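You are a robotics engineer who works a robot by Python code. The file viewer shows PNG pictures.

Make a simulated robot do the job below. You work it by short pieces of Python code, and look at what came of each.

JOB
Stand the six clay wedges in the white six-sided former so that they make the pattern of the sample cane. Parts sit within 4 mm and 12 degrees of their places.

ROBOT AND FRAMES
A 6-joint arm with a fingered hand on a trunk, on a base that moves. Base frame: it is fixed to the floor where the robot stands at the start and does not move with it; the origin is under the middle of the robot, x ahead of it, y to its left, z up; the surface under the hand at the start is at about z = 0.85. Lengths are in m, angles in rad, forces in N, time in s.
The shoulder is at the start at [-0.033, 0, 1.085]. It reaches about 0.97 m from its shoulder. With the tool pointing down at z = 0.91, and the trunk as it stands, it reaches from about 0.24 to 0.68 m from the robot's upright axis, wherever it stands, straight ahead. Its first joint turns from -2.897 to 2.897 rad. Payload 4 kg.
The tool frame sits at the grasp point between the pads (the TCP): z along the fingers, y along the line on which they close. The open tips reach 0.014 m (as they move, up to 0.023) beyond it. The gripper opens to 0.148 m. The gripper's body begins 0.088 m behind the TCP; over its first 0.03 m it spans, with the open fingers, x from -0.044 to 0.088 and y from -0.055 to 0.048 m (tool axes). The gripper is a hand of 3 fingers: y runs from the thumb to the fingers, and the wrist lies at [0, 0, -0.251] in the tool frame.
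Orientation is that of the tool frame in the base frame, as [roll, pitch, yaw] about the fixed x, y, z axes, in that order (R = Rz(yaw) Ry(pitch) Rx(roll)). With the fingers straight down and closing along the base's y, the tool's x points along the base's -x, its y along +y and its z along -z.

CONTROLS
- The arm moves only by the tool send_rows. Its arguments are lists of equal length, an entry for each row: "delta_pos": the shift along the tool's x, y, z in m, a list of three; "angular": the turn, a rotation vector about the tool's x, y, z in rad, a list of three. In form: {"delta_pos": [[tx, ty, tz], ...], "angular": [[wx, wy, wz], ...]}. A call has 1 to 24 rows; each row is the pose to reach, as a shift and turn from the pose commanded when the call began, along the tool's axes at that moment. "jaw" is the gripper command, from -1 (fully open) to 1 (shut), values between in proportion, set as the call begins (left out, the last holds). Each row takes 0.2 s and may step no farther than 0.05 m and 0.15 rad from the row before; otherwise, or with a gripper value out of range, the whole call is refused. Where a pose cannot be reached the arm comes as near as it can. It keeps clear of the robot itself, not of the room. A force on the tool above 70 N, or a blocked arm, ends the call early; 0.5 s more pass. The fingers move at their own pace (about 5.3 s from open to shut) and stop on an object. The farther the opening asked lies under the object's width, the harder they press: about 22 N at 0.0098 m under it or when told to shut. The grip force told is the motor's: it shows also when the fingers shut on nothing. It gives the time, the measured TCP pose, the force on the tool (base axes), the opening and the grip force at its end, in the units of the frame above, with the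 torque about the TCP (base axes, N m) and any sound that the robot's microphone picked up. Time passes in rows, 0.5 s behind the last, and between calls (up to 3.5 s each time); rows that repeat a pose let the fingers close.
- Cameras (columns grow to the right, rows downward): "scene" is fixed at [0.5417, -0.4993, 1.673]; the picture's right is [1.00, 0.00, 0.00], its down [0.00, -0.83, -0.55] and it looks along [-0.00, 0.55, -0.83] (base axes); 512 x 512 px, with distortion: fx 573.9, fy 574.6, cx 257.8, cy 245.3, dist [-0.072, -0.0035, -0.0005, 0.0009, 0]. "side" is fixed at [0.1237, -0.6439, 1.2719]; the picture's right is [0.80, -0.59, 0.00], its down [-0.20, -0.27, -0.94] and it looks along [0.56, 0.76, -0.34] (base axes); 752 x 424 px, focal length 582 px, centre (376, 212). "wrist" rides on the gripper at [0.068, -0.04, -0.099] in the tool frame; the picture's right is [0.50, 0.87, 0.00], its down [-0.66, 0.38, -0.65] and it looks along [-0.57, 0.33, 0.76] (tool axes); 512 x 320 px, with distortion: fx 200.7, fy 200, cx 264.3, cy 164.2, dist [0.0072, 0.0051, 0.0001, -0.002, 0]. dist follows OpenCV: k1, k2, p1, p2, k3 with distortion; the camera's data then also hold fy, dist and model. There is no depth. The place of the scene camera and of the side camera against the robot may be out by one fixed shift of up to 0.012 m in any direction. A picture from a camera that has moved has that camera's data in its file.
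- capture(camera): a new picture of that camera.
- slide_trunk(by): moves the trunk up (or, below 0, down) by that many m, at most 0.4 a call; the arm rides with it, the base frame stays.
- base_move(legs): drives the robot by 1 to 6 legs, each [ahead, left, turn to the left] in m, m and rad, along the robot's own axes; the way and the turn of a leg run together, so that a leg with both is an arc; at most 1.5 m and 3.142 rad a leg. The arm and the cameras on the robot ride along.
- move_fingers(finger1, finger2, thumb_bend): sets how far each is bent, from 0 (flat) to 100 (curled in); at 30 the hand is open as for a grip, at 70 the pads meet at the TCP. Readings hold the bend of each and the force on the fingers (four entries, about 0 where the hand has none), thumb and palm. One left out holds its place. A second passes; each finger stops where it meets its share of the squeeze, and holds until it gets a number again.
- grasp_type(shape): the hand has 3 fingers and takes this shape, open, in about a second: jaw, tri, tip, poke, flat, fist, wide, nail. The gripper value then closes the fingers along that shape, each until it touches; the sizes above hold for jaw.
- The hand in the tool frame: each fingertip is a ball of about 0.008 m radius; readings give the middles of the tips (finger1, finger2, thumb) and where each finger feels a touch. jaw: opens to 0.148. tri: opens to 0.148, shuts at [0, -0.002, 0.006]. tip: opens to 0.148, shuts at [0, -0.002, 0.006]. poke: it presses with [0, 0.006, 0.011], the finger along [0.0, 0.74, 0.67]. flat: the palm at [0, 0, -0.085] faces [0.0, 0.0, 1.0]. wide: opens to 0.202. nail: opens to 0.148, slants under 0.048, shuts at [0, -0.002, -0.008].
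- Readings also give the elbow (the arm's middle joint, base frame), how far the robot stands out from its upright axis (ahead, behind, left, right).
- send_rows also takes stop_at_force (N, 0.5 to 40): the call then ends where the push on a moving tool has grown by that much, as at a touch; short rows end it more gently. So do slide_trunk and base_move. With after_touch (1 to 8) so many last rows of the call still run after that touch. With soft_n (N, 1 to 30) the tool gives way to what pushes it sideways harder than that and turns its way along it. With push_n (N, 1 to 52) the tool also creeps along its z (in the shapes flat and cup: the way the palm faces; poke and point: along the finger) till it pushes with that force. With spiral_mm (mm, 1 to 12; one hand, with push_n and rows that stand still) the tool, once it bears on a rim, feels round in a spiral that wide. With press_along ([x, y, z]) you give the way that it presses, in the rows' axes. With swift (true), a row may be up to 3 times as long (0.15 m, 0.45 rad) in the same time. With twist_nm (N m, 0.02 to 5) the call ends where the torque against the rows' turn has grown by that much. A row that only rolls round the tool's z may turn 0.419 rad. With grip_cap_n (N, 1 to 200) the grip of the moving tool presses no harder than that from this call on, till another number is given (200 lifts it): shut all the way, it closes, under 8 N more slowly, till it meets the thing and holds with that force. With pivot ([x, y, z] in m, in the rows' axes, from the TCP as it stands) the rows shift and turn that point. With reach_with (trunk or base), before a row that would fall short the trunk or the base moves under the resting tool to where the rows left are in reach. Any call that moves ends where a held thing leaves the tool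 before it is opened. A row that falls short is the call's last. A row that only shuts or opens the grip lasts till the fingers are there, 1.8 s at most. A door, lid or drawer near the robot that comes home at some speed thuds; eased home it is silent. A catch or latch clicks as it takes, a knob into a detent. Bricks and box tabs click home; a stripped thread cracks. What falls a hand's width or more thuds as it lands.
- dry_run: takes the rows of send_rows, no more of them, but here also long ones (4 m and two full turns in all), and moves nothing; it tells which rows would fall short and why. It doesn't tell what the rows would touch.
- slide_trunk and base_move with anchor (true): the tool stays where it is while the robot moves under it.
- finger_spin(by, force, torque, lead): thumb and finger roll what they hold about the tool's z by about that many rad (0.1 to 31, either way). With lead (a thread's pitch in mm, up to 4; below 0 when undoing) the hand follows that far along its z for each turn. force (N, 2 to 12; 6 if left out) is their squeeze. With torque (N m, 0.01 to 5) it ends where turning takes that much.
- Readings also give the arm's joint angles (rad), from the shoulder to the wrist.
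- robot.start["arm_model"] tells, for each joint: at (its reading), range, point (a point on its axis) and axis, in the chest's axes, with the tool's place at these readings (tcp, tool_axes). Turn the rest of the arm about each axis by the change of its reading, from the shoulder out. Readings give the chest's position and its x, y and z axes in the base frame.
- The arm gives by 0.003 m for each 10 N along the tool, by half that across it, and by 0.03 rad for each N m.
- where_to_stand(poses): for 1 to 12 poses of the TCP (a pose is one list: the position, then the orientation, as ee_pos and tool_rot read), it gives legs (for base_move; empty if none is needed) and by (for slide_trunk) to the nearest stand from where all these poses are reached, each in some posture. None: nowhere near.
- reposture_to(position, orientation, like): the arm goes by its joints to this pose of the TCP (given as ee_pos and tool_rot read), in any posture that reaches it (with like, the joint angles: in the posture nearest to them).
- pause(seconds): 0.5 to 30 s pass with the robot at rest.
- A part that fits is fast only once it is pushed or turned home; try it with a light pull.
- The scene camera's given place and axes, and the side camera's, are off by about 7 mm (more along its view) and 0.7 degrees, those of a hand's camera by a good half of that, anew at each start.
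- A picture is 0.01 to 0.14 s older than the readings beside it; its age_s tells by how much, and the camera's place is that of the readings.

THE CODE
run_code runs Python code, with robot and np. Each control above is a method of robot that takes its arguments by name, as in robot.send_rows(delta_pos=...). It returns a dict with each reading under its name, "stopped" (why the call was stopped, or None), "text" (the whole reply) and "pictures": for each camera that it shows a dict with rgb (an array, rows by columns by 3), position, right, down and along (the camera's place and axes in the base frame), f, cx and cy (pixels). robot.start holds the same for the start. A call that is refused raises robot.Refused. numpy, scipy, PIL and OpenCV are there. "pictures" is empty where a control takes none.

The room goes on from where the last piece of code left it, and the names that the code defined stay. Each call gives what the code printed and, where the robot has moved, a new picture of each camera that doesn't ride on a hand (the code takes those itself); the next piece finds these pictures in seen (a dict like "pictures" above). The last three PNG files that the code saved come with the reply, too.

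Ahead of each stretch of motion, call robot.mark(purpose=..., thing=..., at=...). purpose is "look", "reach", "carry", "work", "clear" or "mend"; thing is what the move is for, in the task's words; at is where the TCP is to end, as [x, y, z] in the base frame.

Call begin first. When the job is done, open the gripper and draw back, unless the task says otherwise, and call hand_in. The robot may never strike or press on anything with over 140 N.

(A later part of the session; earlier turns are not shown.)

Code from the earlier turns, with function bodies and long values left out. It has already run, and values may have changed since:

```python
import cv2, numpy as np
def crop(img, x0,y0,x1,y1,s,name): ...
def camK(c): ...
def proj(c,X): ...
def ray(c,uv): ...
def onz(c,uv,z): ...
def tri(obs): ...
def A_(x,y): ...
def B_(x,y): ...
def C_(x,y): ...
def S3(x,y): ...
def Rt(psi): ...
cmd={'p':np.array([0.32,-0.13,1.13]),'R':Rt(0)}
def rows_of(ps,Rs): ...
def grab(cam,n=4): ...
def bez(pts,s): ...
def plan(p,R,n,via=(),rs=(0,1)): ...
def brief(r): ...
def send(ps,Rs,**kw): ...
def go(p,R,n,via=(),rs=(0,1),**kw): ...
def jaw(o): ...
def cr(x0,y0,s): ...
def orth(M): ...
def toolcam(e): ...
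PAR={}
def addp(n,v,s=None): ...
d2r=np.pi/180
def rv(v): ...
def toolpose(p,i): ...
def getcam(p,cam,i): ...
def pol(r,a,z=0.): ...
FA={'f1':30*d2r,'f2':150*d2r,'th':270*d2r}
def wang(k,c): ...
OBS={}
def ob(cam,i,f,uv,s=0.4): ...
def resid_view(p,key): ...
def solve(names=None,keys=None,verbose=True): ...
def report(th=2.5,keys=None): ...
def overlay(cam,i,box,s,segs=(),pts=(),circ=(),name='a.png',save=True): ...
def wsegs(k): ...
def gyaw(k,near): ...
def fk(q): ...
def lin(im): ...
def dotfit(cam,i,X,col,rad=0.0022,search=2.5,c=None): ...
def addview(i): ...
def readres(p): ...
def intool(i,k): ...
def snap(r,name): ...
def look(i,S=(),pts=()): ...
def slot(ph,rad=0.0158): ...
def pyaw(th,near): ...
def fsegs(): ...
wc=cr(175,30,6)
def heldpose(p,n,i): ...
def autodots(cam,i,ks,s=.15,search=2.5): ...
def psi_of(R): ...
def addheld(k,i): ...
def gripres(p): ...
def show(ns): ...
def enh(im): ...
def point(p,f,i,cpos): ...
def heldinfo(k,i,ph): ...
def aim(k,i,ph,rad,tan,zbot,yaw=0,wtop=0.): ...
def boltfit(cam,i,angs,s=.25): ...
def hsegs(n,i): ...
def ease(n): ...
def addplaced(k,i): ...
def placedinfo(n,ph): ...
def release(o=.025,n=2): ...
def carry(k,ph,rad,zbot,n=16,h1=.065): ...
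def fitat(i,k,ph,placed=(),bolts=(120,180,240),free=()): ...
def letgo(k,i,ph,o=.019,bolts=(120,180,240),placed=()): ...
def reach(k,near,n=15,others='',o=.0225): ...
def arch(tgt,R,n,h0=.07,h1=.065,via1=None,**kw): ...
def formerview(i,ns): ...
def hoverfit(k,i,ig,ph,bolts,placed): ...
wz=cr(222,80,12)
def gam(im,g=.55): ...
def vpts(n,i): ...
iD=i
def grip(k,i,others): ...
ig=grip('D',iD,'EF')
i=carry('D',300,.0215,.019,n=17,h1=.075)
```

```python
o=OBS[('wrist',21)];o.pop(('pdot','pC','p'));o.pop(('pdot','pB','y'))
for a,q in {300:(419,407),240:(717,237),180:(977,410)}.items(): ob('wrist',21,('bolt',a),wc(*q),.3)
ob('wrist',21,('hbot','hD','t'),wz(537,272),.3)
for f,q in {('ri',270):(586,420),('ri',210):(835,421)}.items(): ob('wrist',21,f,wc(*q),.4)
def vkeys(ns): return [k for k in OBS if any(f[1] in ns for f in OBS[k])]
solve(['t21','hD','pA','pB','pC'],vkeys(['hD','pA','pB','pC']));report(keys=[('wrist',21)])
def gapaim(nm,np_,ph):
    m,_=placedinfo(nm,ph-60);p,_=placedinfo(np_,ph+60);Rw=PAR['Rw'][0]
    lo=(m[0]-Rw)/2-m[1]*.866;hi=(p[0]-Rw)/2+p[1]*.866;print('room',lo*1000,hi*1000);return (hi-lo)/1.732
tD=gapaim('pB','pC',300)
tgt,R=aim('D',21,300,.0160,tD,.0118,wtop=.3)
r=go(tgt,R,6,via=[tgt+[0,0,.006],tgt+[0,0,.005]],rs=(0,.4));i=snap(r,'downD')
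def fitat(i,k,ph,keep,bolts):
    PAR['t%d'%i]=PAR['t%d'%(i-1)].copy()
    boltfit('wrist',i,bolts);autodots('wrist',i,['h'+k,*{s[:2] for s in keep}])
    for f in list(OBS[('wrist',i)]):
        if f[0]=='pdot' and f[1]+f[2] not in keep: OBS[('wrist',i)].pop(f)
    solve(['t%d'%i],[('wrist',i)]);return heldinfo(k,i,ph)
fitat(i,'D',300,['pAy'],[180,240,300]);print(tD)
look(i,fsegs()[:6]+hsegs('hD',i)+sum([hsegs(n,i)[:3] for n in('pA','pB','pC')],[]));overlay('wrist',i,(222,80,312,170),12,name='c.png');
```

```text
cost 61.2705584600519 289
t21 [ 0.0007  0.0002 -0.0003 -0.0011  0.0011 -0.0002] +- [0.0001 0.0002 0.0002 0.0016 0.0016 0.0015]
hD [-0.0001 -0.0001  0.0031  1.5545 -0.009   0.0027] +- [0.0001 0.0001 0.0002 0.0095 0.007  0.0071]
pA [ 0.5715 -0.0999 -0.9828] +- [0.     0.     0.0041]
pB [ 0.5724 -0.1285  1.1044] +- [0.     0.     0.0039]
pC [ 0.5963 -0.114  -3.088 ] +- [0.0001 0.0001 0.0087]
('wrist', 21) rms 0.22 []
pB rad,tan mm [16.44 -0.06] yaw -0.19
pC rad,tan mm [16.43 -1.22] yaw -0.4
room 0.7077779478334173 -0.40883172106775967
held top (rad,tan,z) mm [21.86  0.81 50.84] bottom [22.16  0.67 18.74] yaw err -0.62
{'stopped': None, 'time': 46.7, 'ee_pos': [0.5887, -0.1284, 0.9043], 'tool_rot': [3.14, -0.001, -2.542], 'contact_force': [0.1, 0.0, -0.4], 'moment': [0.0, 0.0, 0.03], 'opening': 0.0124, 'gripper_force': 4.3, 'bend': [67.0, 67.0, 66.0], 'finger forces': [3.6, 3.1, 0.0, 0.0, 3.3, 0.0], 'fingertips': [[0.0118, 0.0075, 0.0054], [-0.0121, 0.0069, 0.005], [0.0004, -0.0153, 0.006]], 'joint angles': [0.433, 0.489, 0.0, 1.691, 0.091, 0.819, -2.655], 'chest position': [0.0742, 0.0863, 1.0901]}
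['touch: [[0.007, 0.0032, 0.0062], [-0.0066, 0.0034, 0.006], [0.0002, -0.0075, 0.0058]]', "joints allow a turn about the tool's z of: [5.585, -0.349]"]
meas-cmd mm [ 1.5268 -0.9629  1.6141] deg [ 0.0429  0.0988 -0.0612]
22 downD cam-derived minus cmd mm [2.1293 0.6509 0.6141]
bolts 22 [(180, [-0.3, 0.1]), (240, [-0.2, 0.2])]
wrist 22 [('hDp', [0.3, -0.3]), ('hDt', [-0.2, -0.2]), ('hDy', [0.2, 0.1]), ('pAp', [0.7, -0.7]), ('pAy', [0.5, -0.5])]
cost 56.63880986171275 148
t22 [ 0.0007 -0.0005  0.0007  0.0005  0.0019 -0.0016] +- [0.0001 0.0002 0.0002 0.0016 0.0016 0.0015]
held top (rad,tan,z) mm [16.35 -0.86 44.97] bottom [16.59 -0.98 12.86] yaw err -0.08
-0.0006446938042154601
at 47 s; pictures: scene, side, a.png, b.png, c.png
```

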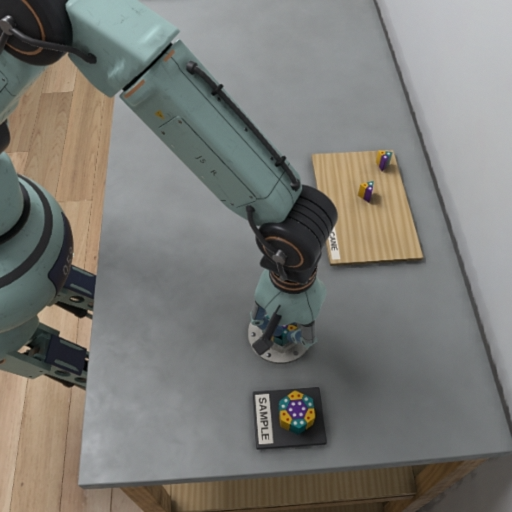

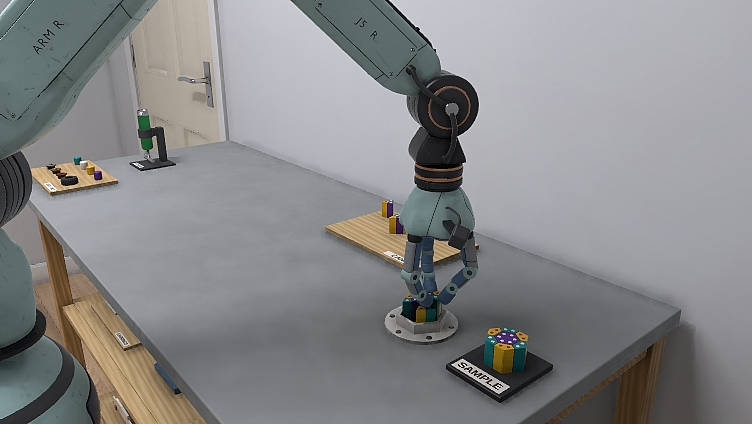

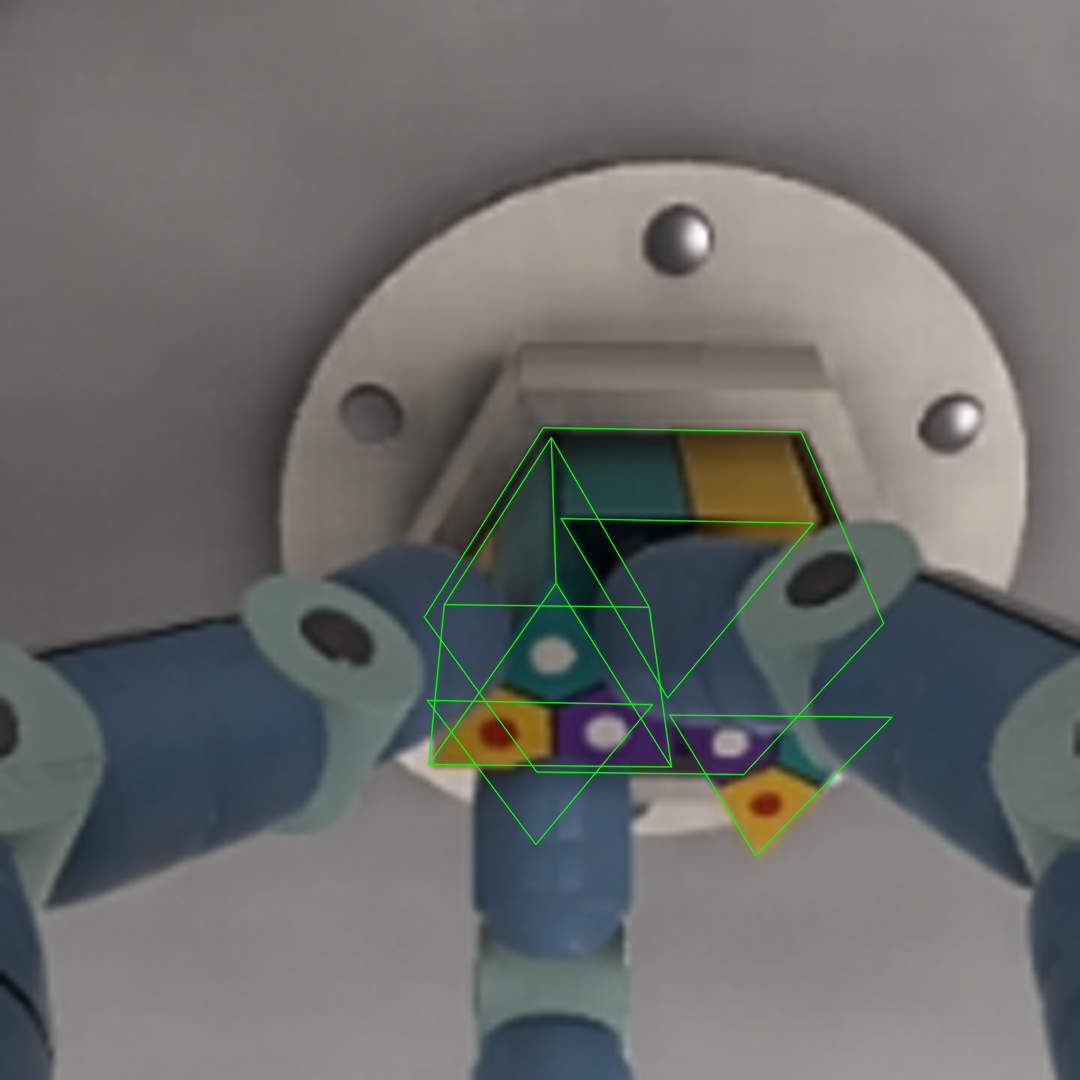

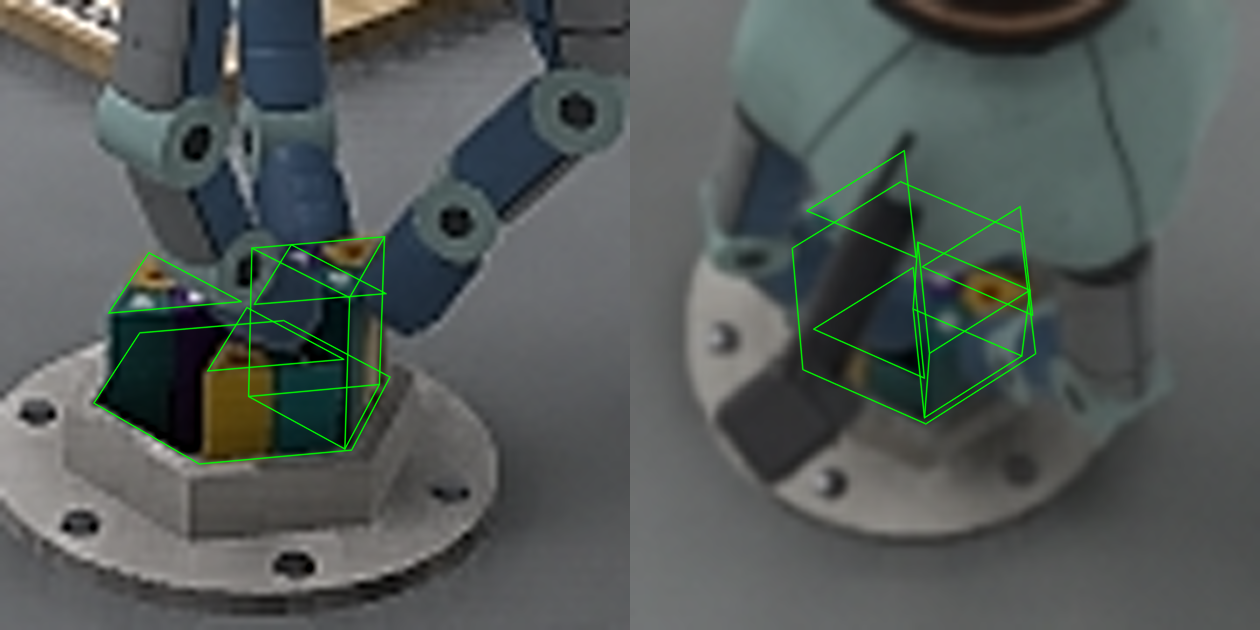

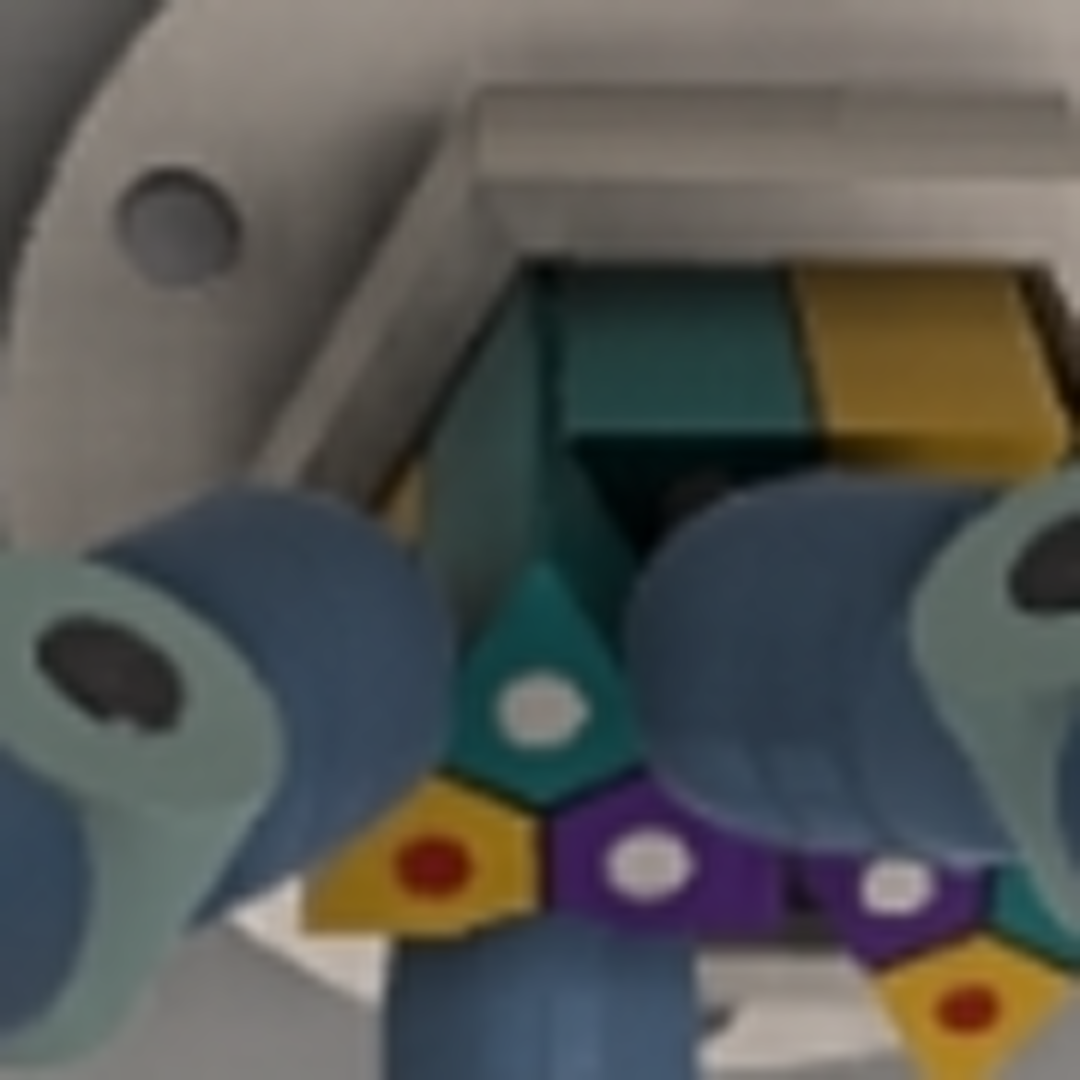

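```python
for f in [f for f in OBS[('wrist',22)] if f[0]=='hdot']: OBS[('wrist',22)].pop(f)
i=letgo('D',22,300,bolts=(180,240),placed=['pA']);look(i,fsegs()[:6]+sum([hsegs(n,i)[:3] for n in('pA','pB','pC','pD')],[]))
```

```text
{'stopped': None, 'time': 47.7, 'ee_pos': [0.5888, -0.1285, 0.9044], 'tool_rot': [-3.141, -0.001, -2.542], 'contact_force': [-0.8, 1.4, -0.5], 'moment': [-0.01, 0.01, 0.01], 'opening': 0.0183, 'gripper_force': 0.1, 'bend': [65.0, 65.0, 65.0], 'finger forces': [0.0, 0.1, 0.0, 0.0, 0.1, 0.1], 'fingertips': [[0.0152, 0.0079, 0.006], [-0.0142, 0.0088, 0.006], [0.0, -0.0169, 0.0062]], 'joint angles': [0.433, 0.489, 0.0, 1.691, 0.091, 0.819, -2.655], 'chest position': [0.0742, 0.0863, 1.0901]}
['mean force: [0.26, 0.18, 0.03]', "joints allow a turn about the tool's z of: [5.585, -0.349]"]
meas-cmd mm [ 1.6268 -1.0629  1.7141] deg [-0.0604  0.0281 -0.0611]
23 relD cam-derived minus cmd mm [2.2293 0.5509 0.7141]
bolts 23 [(180, [-0.1, 0.2]), (240, [-0.2, 0.0])]
wrist 23 [('pDp', [2.2, 0.2]), ('pDt', [1.9, 0.5]), ('pDy', [2.0, 0.4]), ('pAp', [0.5, -0.1]), ('pAt', [0.8, -0.4]), ('pAy', [0.4, -0.0])]
cost 61.84211713059778 161
t23 [ 0.001  -0.0006  0.0008 -0.0007  0.0014 -0.0018] +- [0.0001 0.0002 0.0002 0.0016 0.0016 0.0016]
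pD [ 0.5873 -0.1274  2.1717] +- [0.0001 0.0001 0.0101]
pD rad,tan mm [15.5  -1.21] yaw 0.96
at 48 s; pictures: scene, side, a.png, b.png
```

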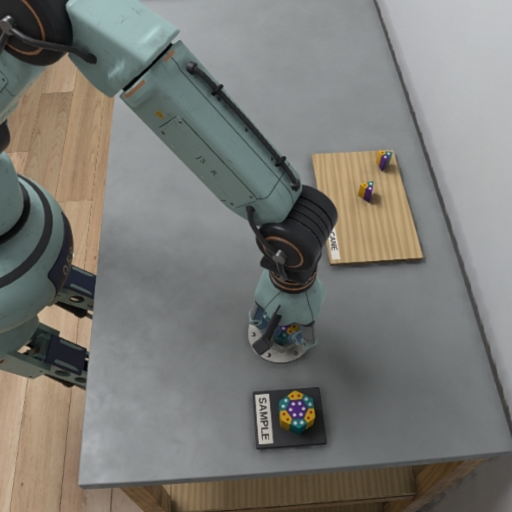

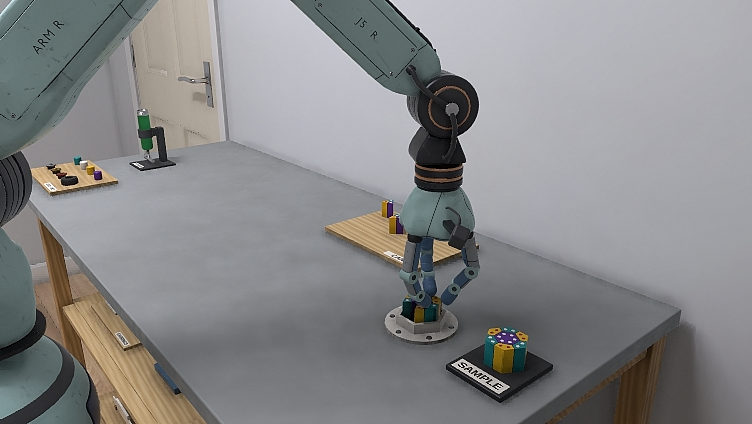

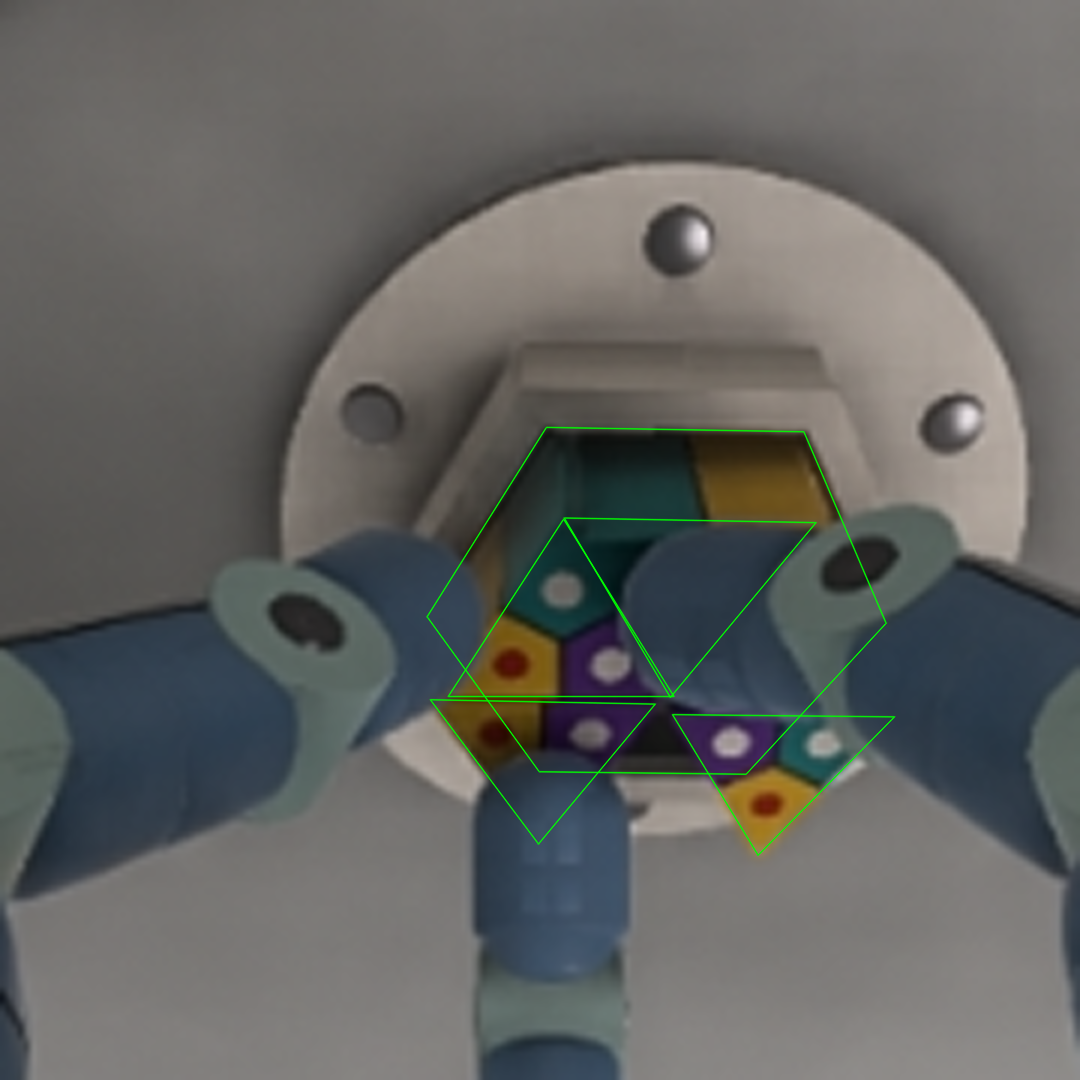

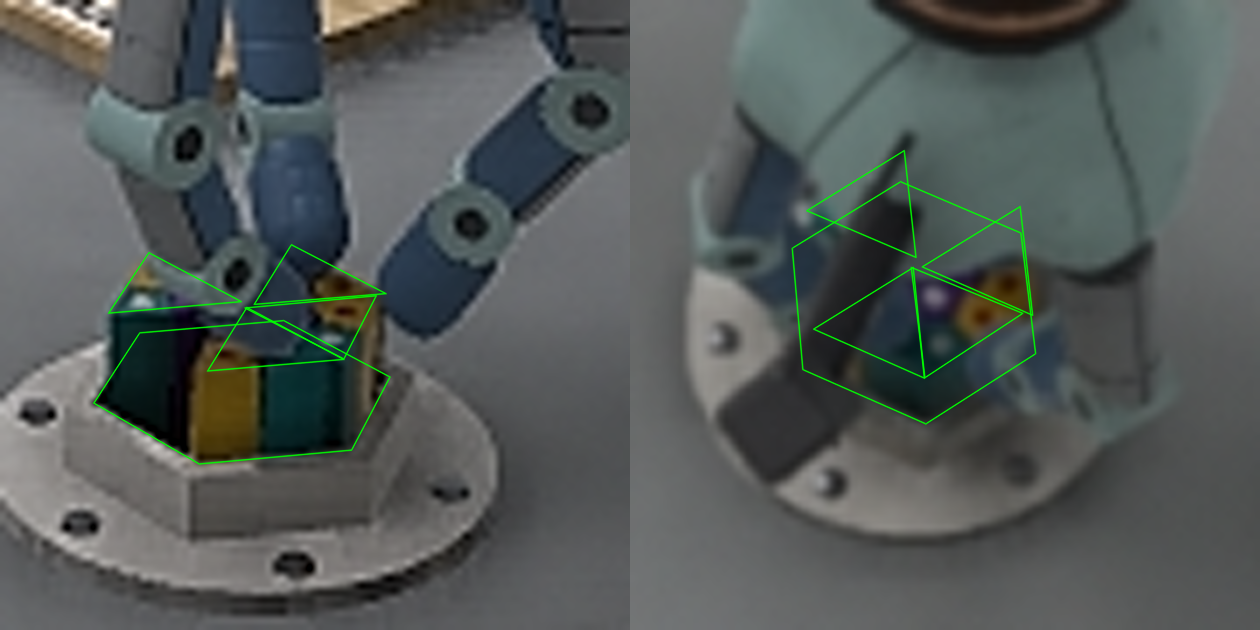

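```python
tgt=cmd['p']+[0,0,.035]
robot.mark(purpose='clear',thing='clay wedge',at=tgt.tolist())
ps=[cmd['p']+[0,0,z] for z in(.001,.003,.010,.024,.035)]
r=send(ps,[cmd['R']]*5);i=snap(r,'upD')
look(i,fsegs()[:6]+sum([hsegs(n,i)[:3] for n in('pA','pB','pC','pD')],[]));formerview(i,['pA','pB','pC','pD'])
```

```text
{'stopped': None, 'time': 49.1, 'ee_pos': [0.5888, -0.1286, 0.94], 'tool_rot': [-3.141, -0.001, -2.542], 'contact_force': [0.1, -0.1, 0.3], 'moment': [0.02, 0.01, 0.01], 'opening': 0.0188, 'gripper_force': 0.0, 'bend': [65.0, 65.0, 65.0], 'finger forces': [0.1, 0.1, 0.0, 0.0, 0.1, 0.0], 'fingertips': [[0.0152, 0.0079, 0.006], [-0.0142, 0.0088, 0.006], [0.0, -0.0169, 0.0062]], 'joint angles': [0.436, 0.433, 0.0, 1.667, 0.086, 0.897, -2.651], 'chest position': [0.0741, 0.0863, 1.0901]}
["joints allow a turn about the tool's z of: [5.585, -0.349]"]
meas-cmd mm [ 1.6268 -1.1629  2.3141] deg [-0.0604  0.0281 -0.0611]
24 upD cam-derived minus cmd mm [0.1293 1.3509 2.0141]
at 49 s; pictures: scene, side, a.png, b.png, c.png
```

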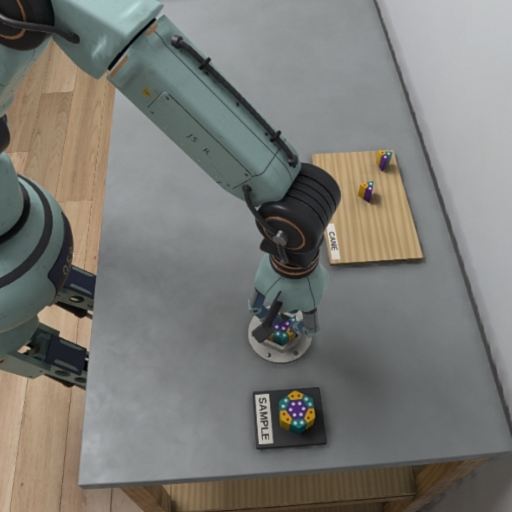

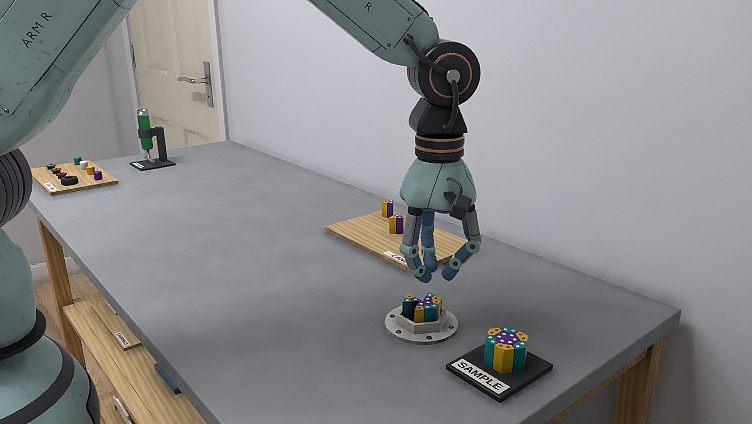

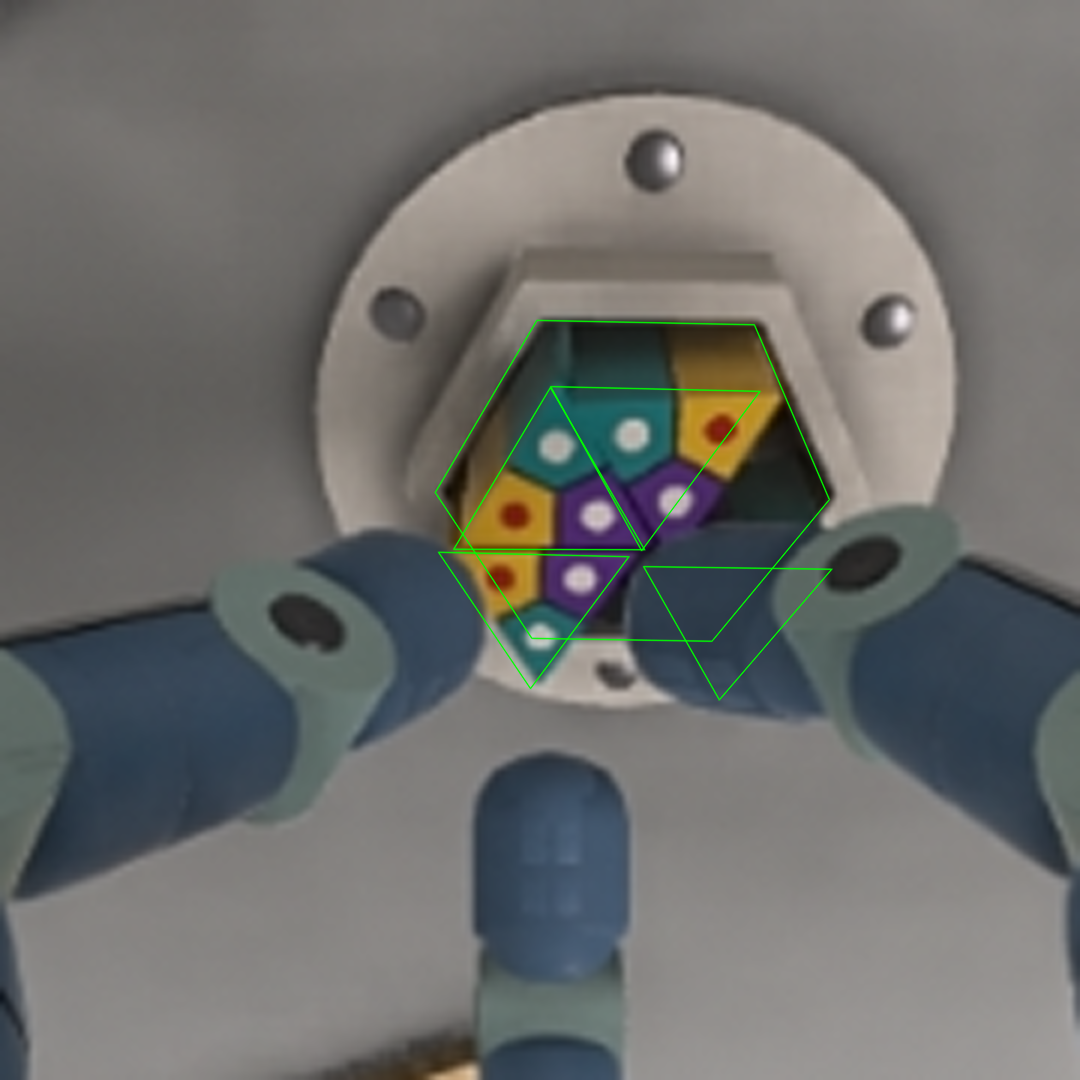

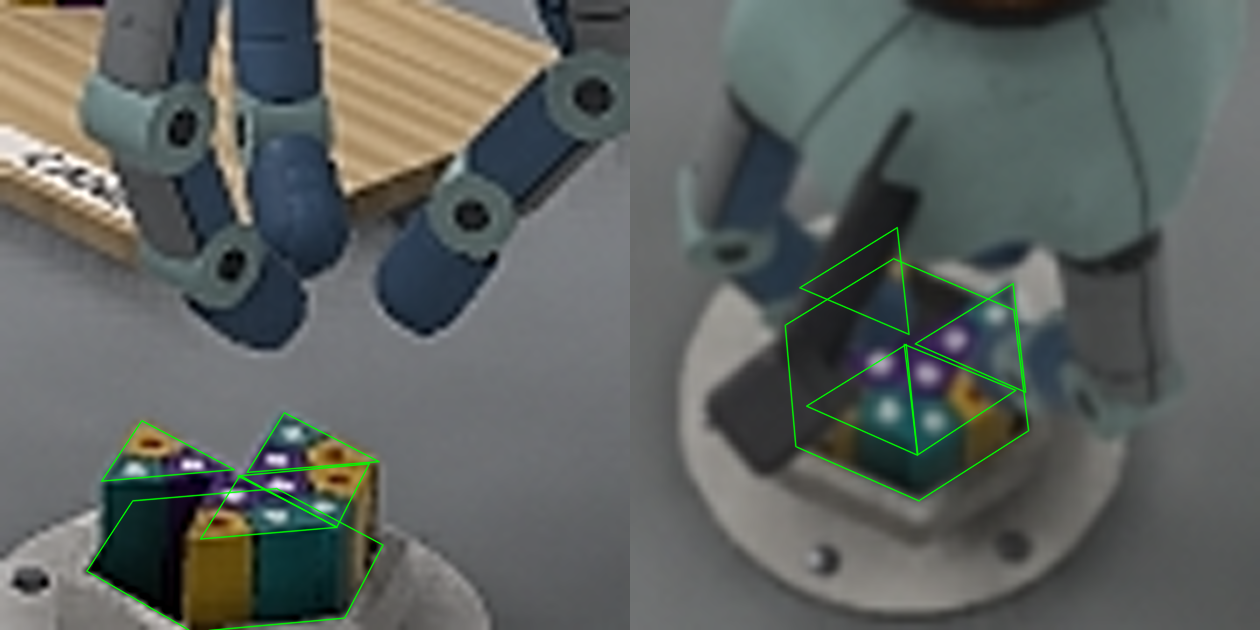

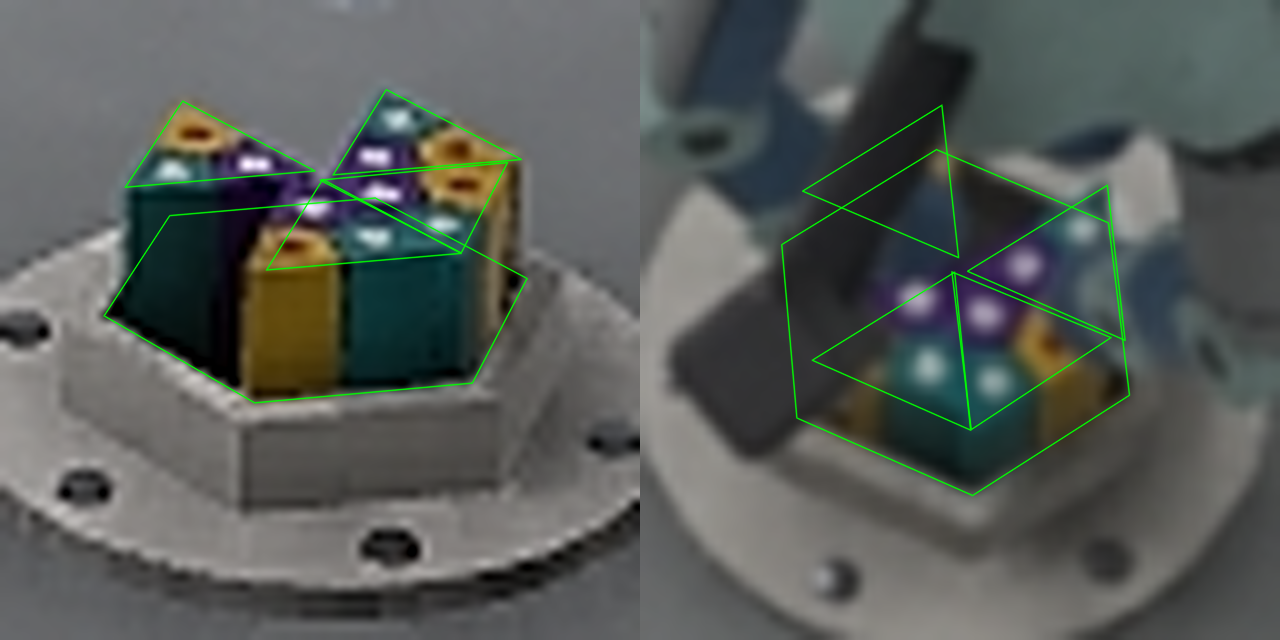

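```python
PH=dict(A=120,B=240,C=0,D=300)
for k in 'BCD': addp('p'+k+'2',PAR['p'+k],[.004,.004,.2])
PAR['pB2'][:2]+=(rv([0,0,PAR['fo'][2]+240*d2r])@[-.0016,-.0028,0])[:2]
PAR['t24']=PAR['t23'].copy()
autodots('wrist',24,['pB2','pC2','pD2'])
for a,q in {300:(398,314),240:(655,160),180:(889,321)}.items(): ob('wrist',24,('bolt',a),wc(*q),.2)
solve(['t24','pB2','pC2','pD2'],[('wrist',24)])
for k in 'BCD': placedinfo('p'+k+'2',PH[k])
print(gapaim('pA','pB2',180),gapaim('pC2','pA',60))
cur=['pA','pB2','pC2','pD2']
S=fsegs()[:6]+fsegs()[12:]+sum([hsegs(n,24)[:3] for n in cur],[])+hsegs('pB2',24)
overlay('wrist',24,(235,70,325,155),12,S);overlay('side',24,(390,283,454,347),16,S,name='b.png');
```

```text
wrist 24 [('pB2p', [0.2, -0.0]), ('pB2t', [-0.8, 0.7]), ('pB2y', [-0.7, -0.4]), ('pC2p', [-0.2, -0.1]), ('pC2t', [0.1, -0.1]), ('pC2y', [-0.1, 0.1]), ('pD2p', [-0.3, -0.4]), ('pD2t', [-0.3, -0.5]), ('pD2y', [-0.2, -0.5])]
cost 59.250652201567085 181
t24 [ 0.0011 -0.0004  0.0011 -0.0004 -0.     -0.0017] +- [0.0002 0.0002 0.0003 0.0016 0.0015 0.0015]
pB2 [ 0.5711 -0.1255  1.1846] +- [0.0001 0.0001 0.0109]
pC2 [ 0.5965 -0.1137 -3.0677] +- [0.0001 0.0002 0.0123]
pD2 [ 0.5875 -0.1275  2.1736] +- [0.0001 0.0001 0.0112]
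pB2 rad,tan mm [14.38 -2.56] yaw 4.4
pC2 rad,tan mm [16.67 -0.9 ] yaw 0.76
pD2 rad,tan mm [15.68 -1.13] yaw 1.07
pA rad,tan mm [16.15 -0.73] yaw 0.22
pB2 rad,tan mm [14.38 -2.56] yaw 4.4
room 1.1405599371149775 -2.5916904744921903
pC2 rad,tan mm [16.67 -0.9 ] yaw 0.76
pA rad,tan mm [16.15 -0.73] yaw 0.22
room 1.542745120225473 -0.12586954681069507
-0.002154878990535316 -0.0009634033874342771
at 49 s; pictures: a.png, b.png
```

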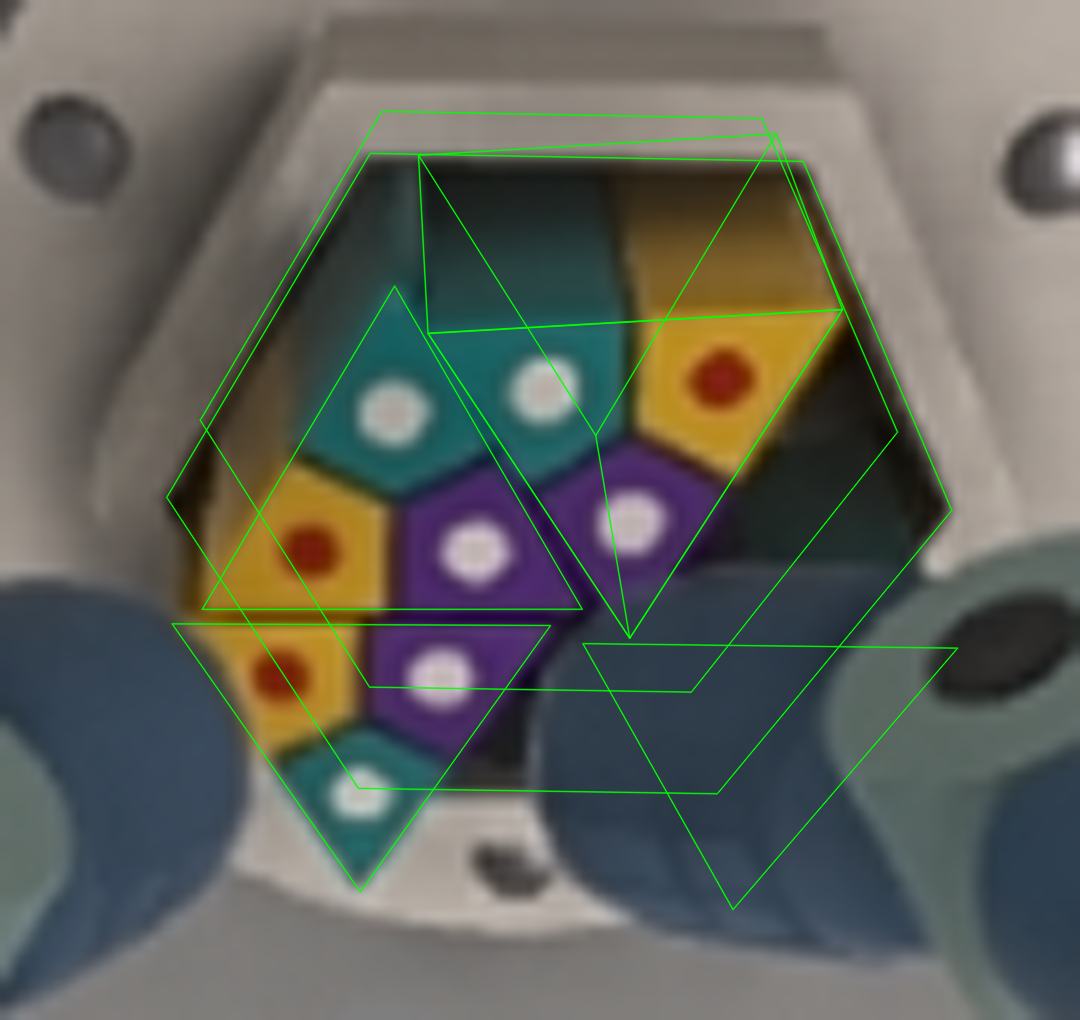

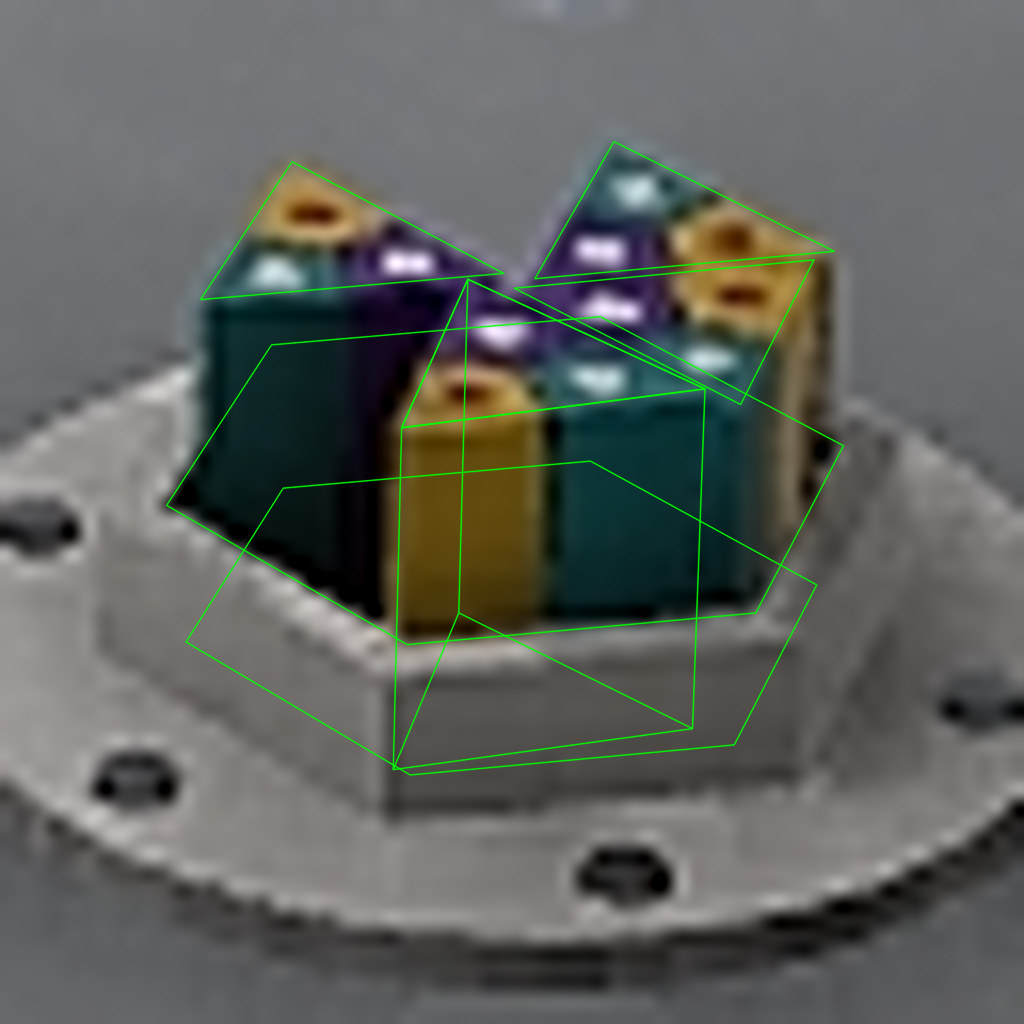

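```python
i=24;tp,tR=toolpose(PAR,i)
S=[(tp+tR@pol(.005,FA['th'],z),tp+tR@pol(.03,FA['th'],z)) for z in(0,.003,.006,.014,.016,.018)]
tips=[(point(PAR,('tip',f,.017),i,None),.008) for f in FA]
overlay('side',i,(405,245,465,295),18,S,circ=tips);
```

```text
at 49 s; pictures: a.png
```

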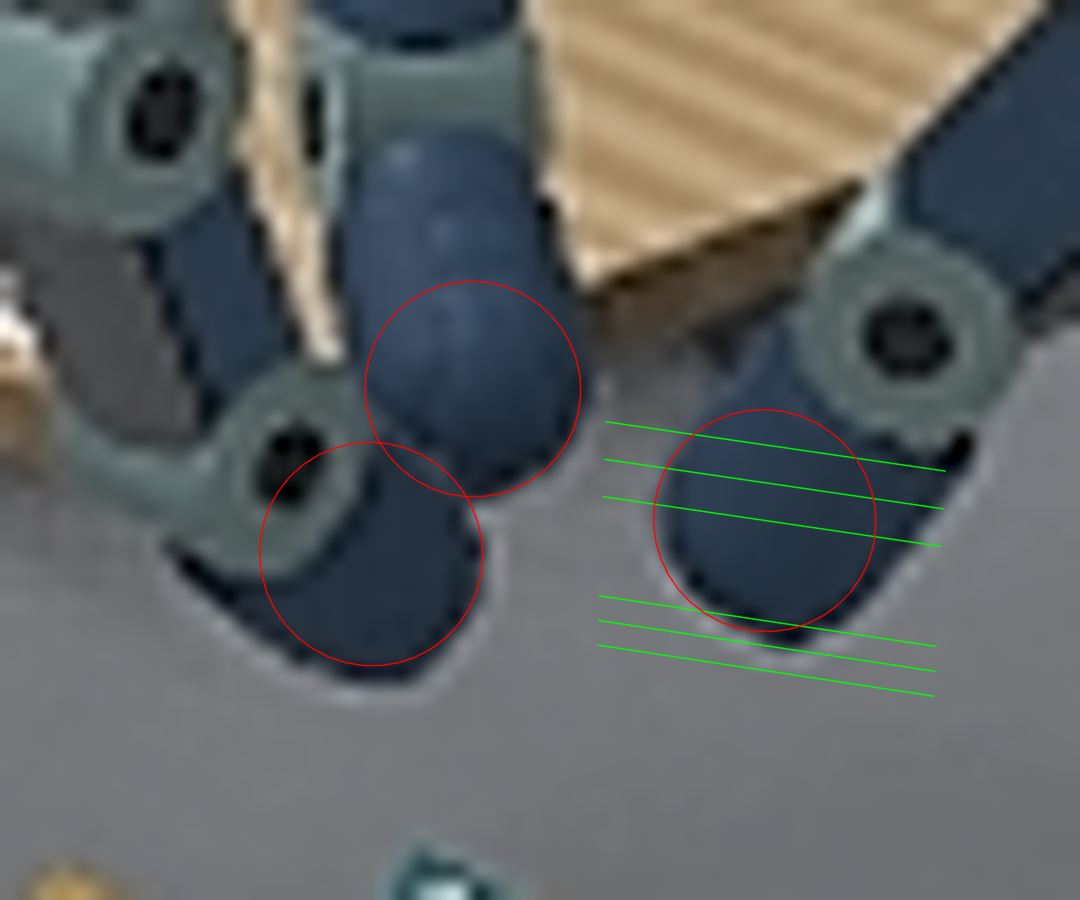

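```python
def reach(k,near,n=15,others='',o=.0225,h0=.055):
    tgt=np.array([*PAR[k][:2],PAR['zb'][0]+PAR['H'][0]+.0030])-[.0005,0,0];psi=gyaw(k,near);print(tgt,psi)
    robot.mark(purpose='reach',thing='clay wedge',at=tgt.tolist())
    r=arch(tgt,Rt(psi),n,h0=h0,jaw=jaw(o));i=snap(r,'at'+k)
    autodots('wrist',i,k+others,search=3);solve(['t%d'%i,k],vkeys([k]));intool(i,k)
    return i
iE=reach('E',-43,15,'F',o=.0235,h0=.02);i=iE
look(i,sum([wsegs(k) for k in 'EF'],[]))
formerview(i,cur);autodots('scene',i,cur,search=1);show(['hr','hc'])
```

```text
[0.7445 0.1514 0.8965] -42.97599885787304
{'stopped': None, 'time': 53.4, 'ee_pos': [0.744, 0.1505, 0.8967], 'tool_rot': [-3.137, -0.002, 2.399], 'contact_force': [-0.5, 0.8, -0.8], 'moment': [-0.03, 0.02, 0.0], 'opening': 0.0239, 'gripper_force': 0.2, 'bend': [64.0, 64.0, 63.0], 'finger forces': [0.1, 0.0, 0.0, 0.0, 0.0, 0.0], 'fingertips': [[0.0172, 0.0103, 0.0062], [-0.0165, 0.0101, 0.0066], [-0.0006, -0.0195, 0.0062]], 'joint angles': [-0.101, 0.768, 0.0, 1.136, -0.023, 1.079, -0.714], 'chest position': [0.0742, 0.0863, 1.0901]}
["joints allow a turn about the tool's z of: [3.665, -2.269]"]
meas-cmd mm [-0.5    -0.8818  0.1501] deg [-0.1154  0.2628  0.4288]
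25 atE cam-derived minus cmd mm [-0.815  -0.6121  1.3501]
wrist 25 [('Ep', [1.1, -0.6]), ('Et', [1.0, -0.4]), ('Ey', [1.3, -0.6])]
cost 116.4304413174196 551
t25 [ 0.     -0.0007  0.0003 -0.0015  0.0032  0.0053] +- [0.0002 0.0001 0.0003 0.0017 0.0017 0.0016]
E [0.745  0.1514 5.0089] +- [0.     0.     0.0029]
top centre in tool mm [0.1469 0.8612 3.3094] world [ 0.4652  0.7279 -3.312 ]
scene 25 [('pAp', [-0.1, -0.0]), ('pAt', [0.1, 0.1]), ('pAy', [-0.1, -0.1]), ('pB2p', [-0.1, -0.1]), ('pB2t', [-0.2, -0.1]), ('pB2y', [-0.1, -0.1]), ('pC2p', [-0.0, -0.2]), ('pC2t', [-0.1, -0.1]), ('pC2y', [-0.2, 0.0]), ('pD2p', [-0.2, -0.1]), ('pD2t', [-0.1, -0.1]), ('pD2y', [-0.0, -0.1])]
hr [0.0134]
hc [0.0024]
at 53 s; pictures: scene, side, a.png, b.png, c.png
```

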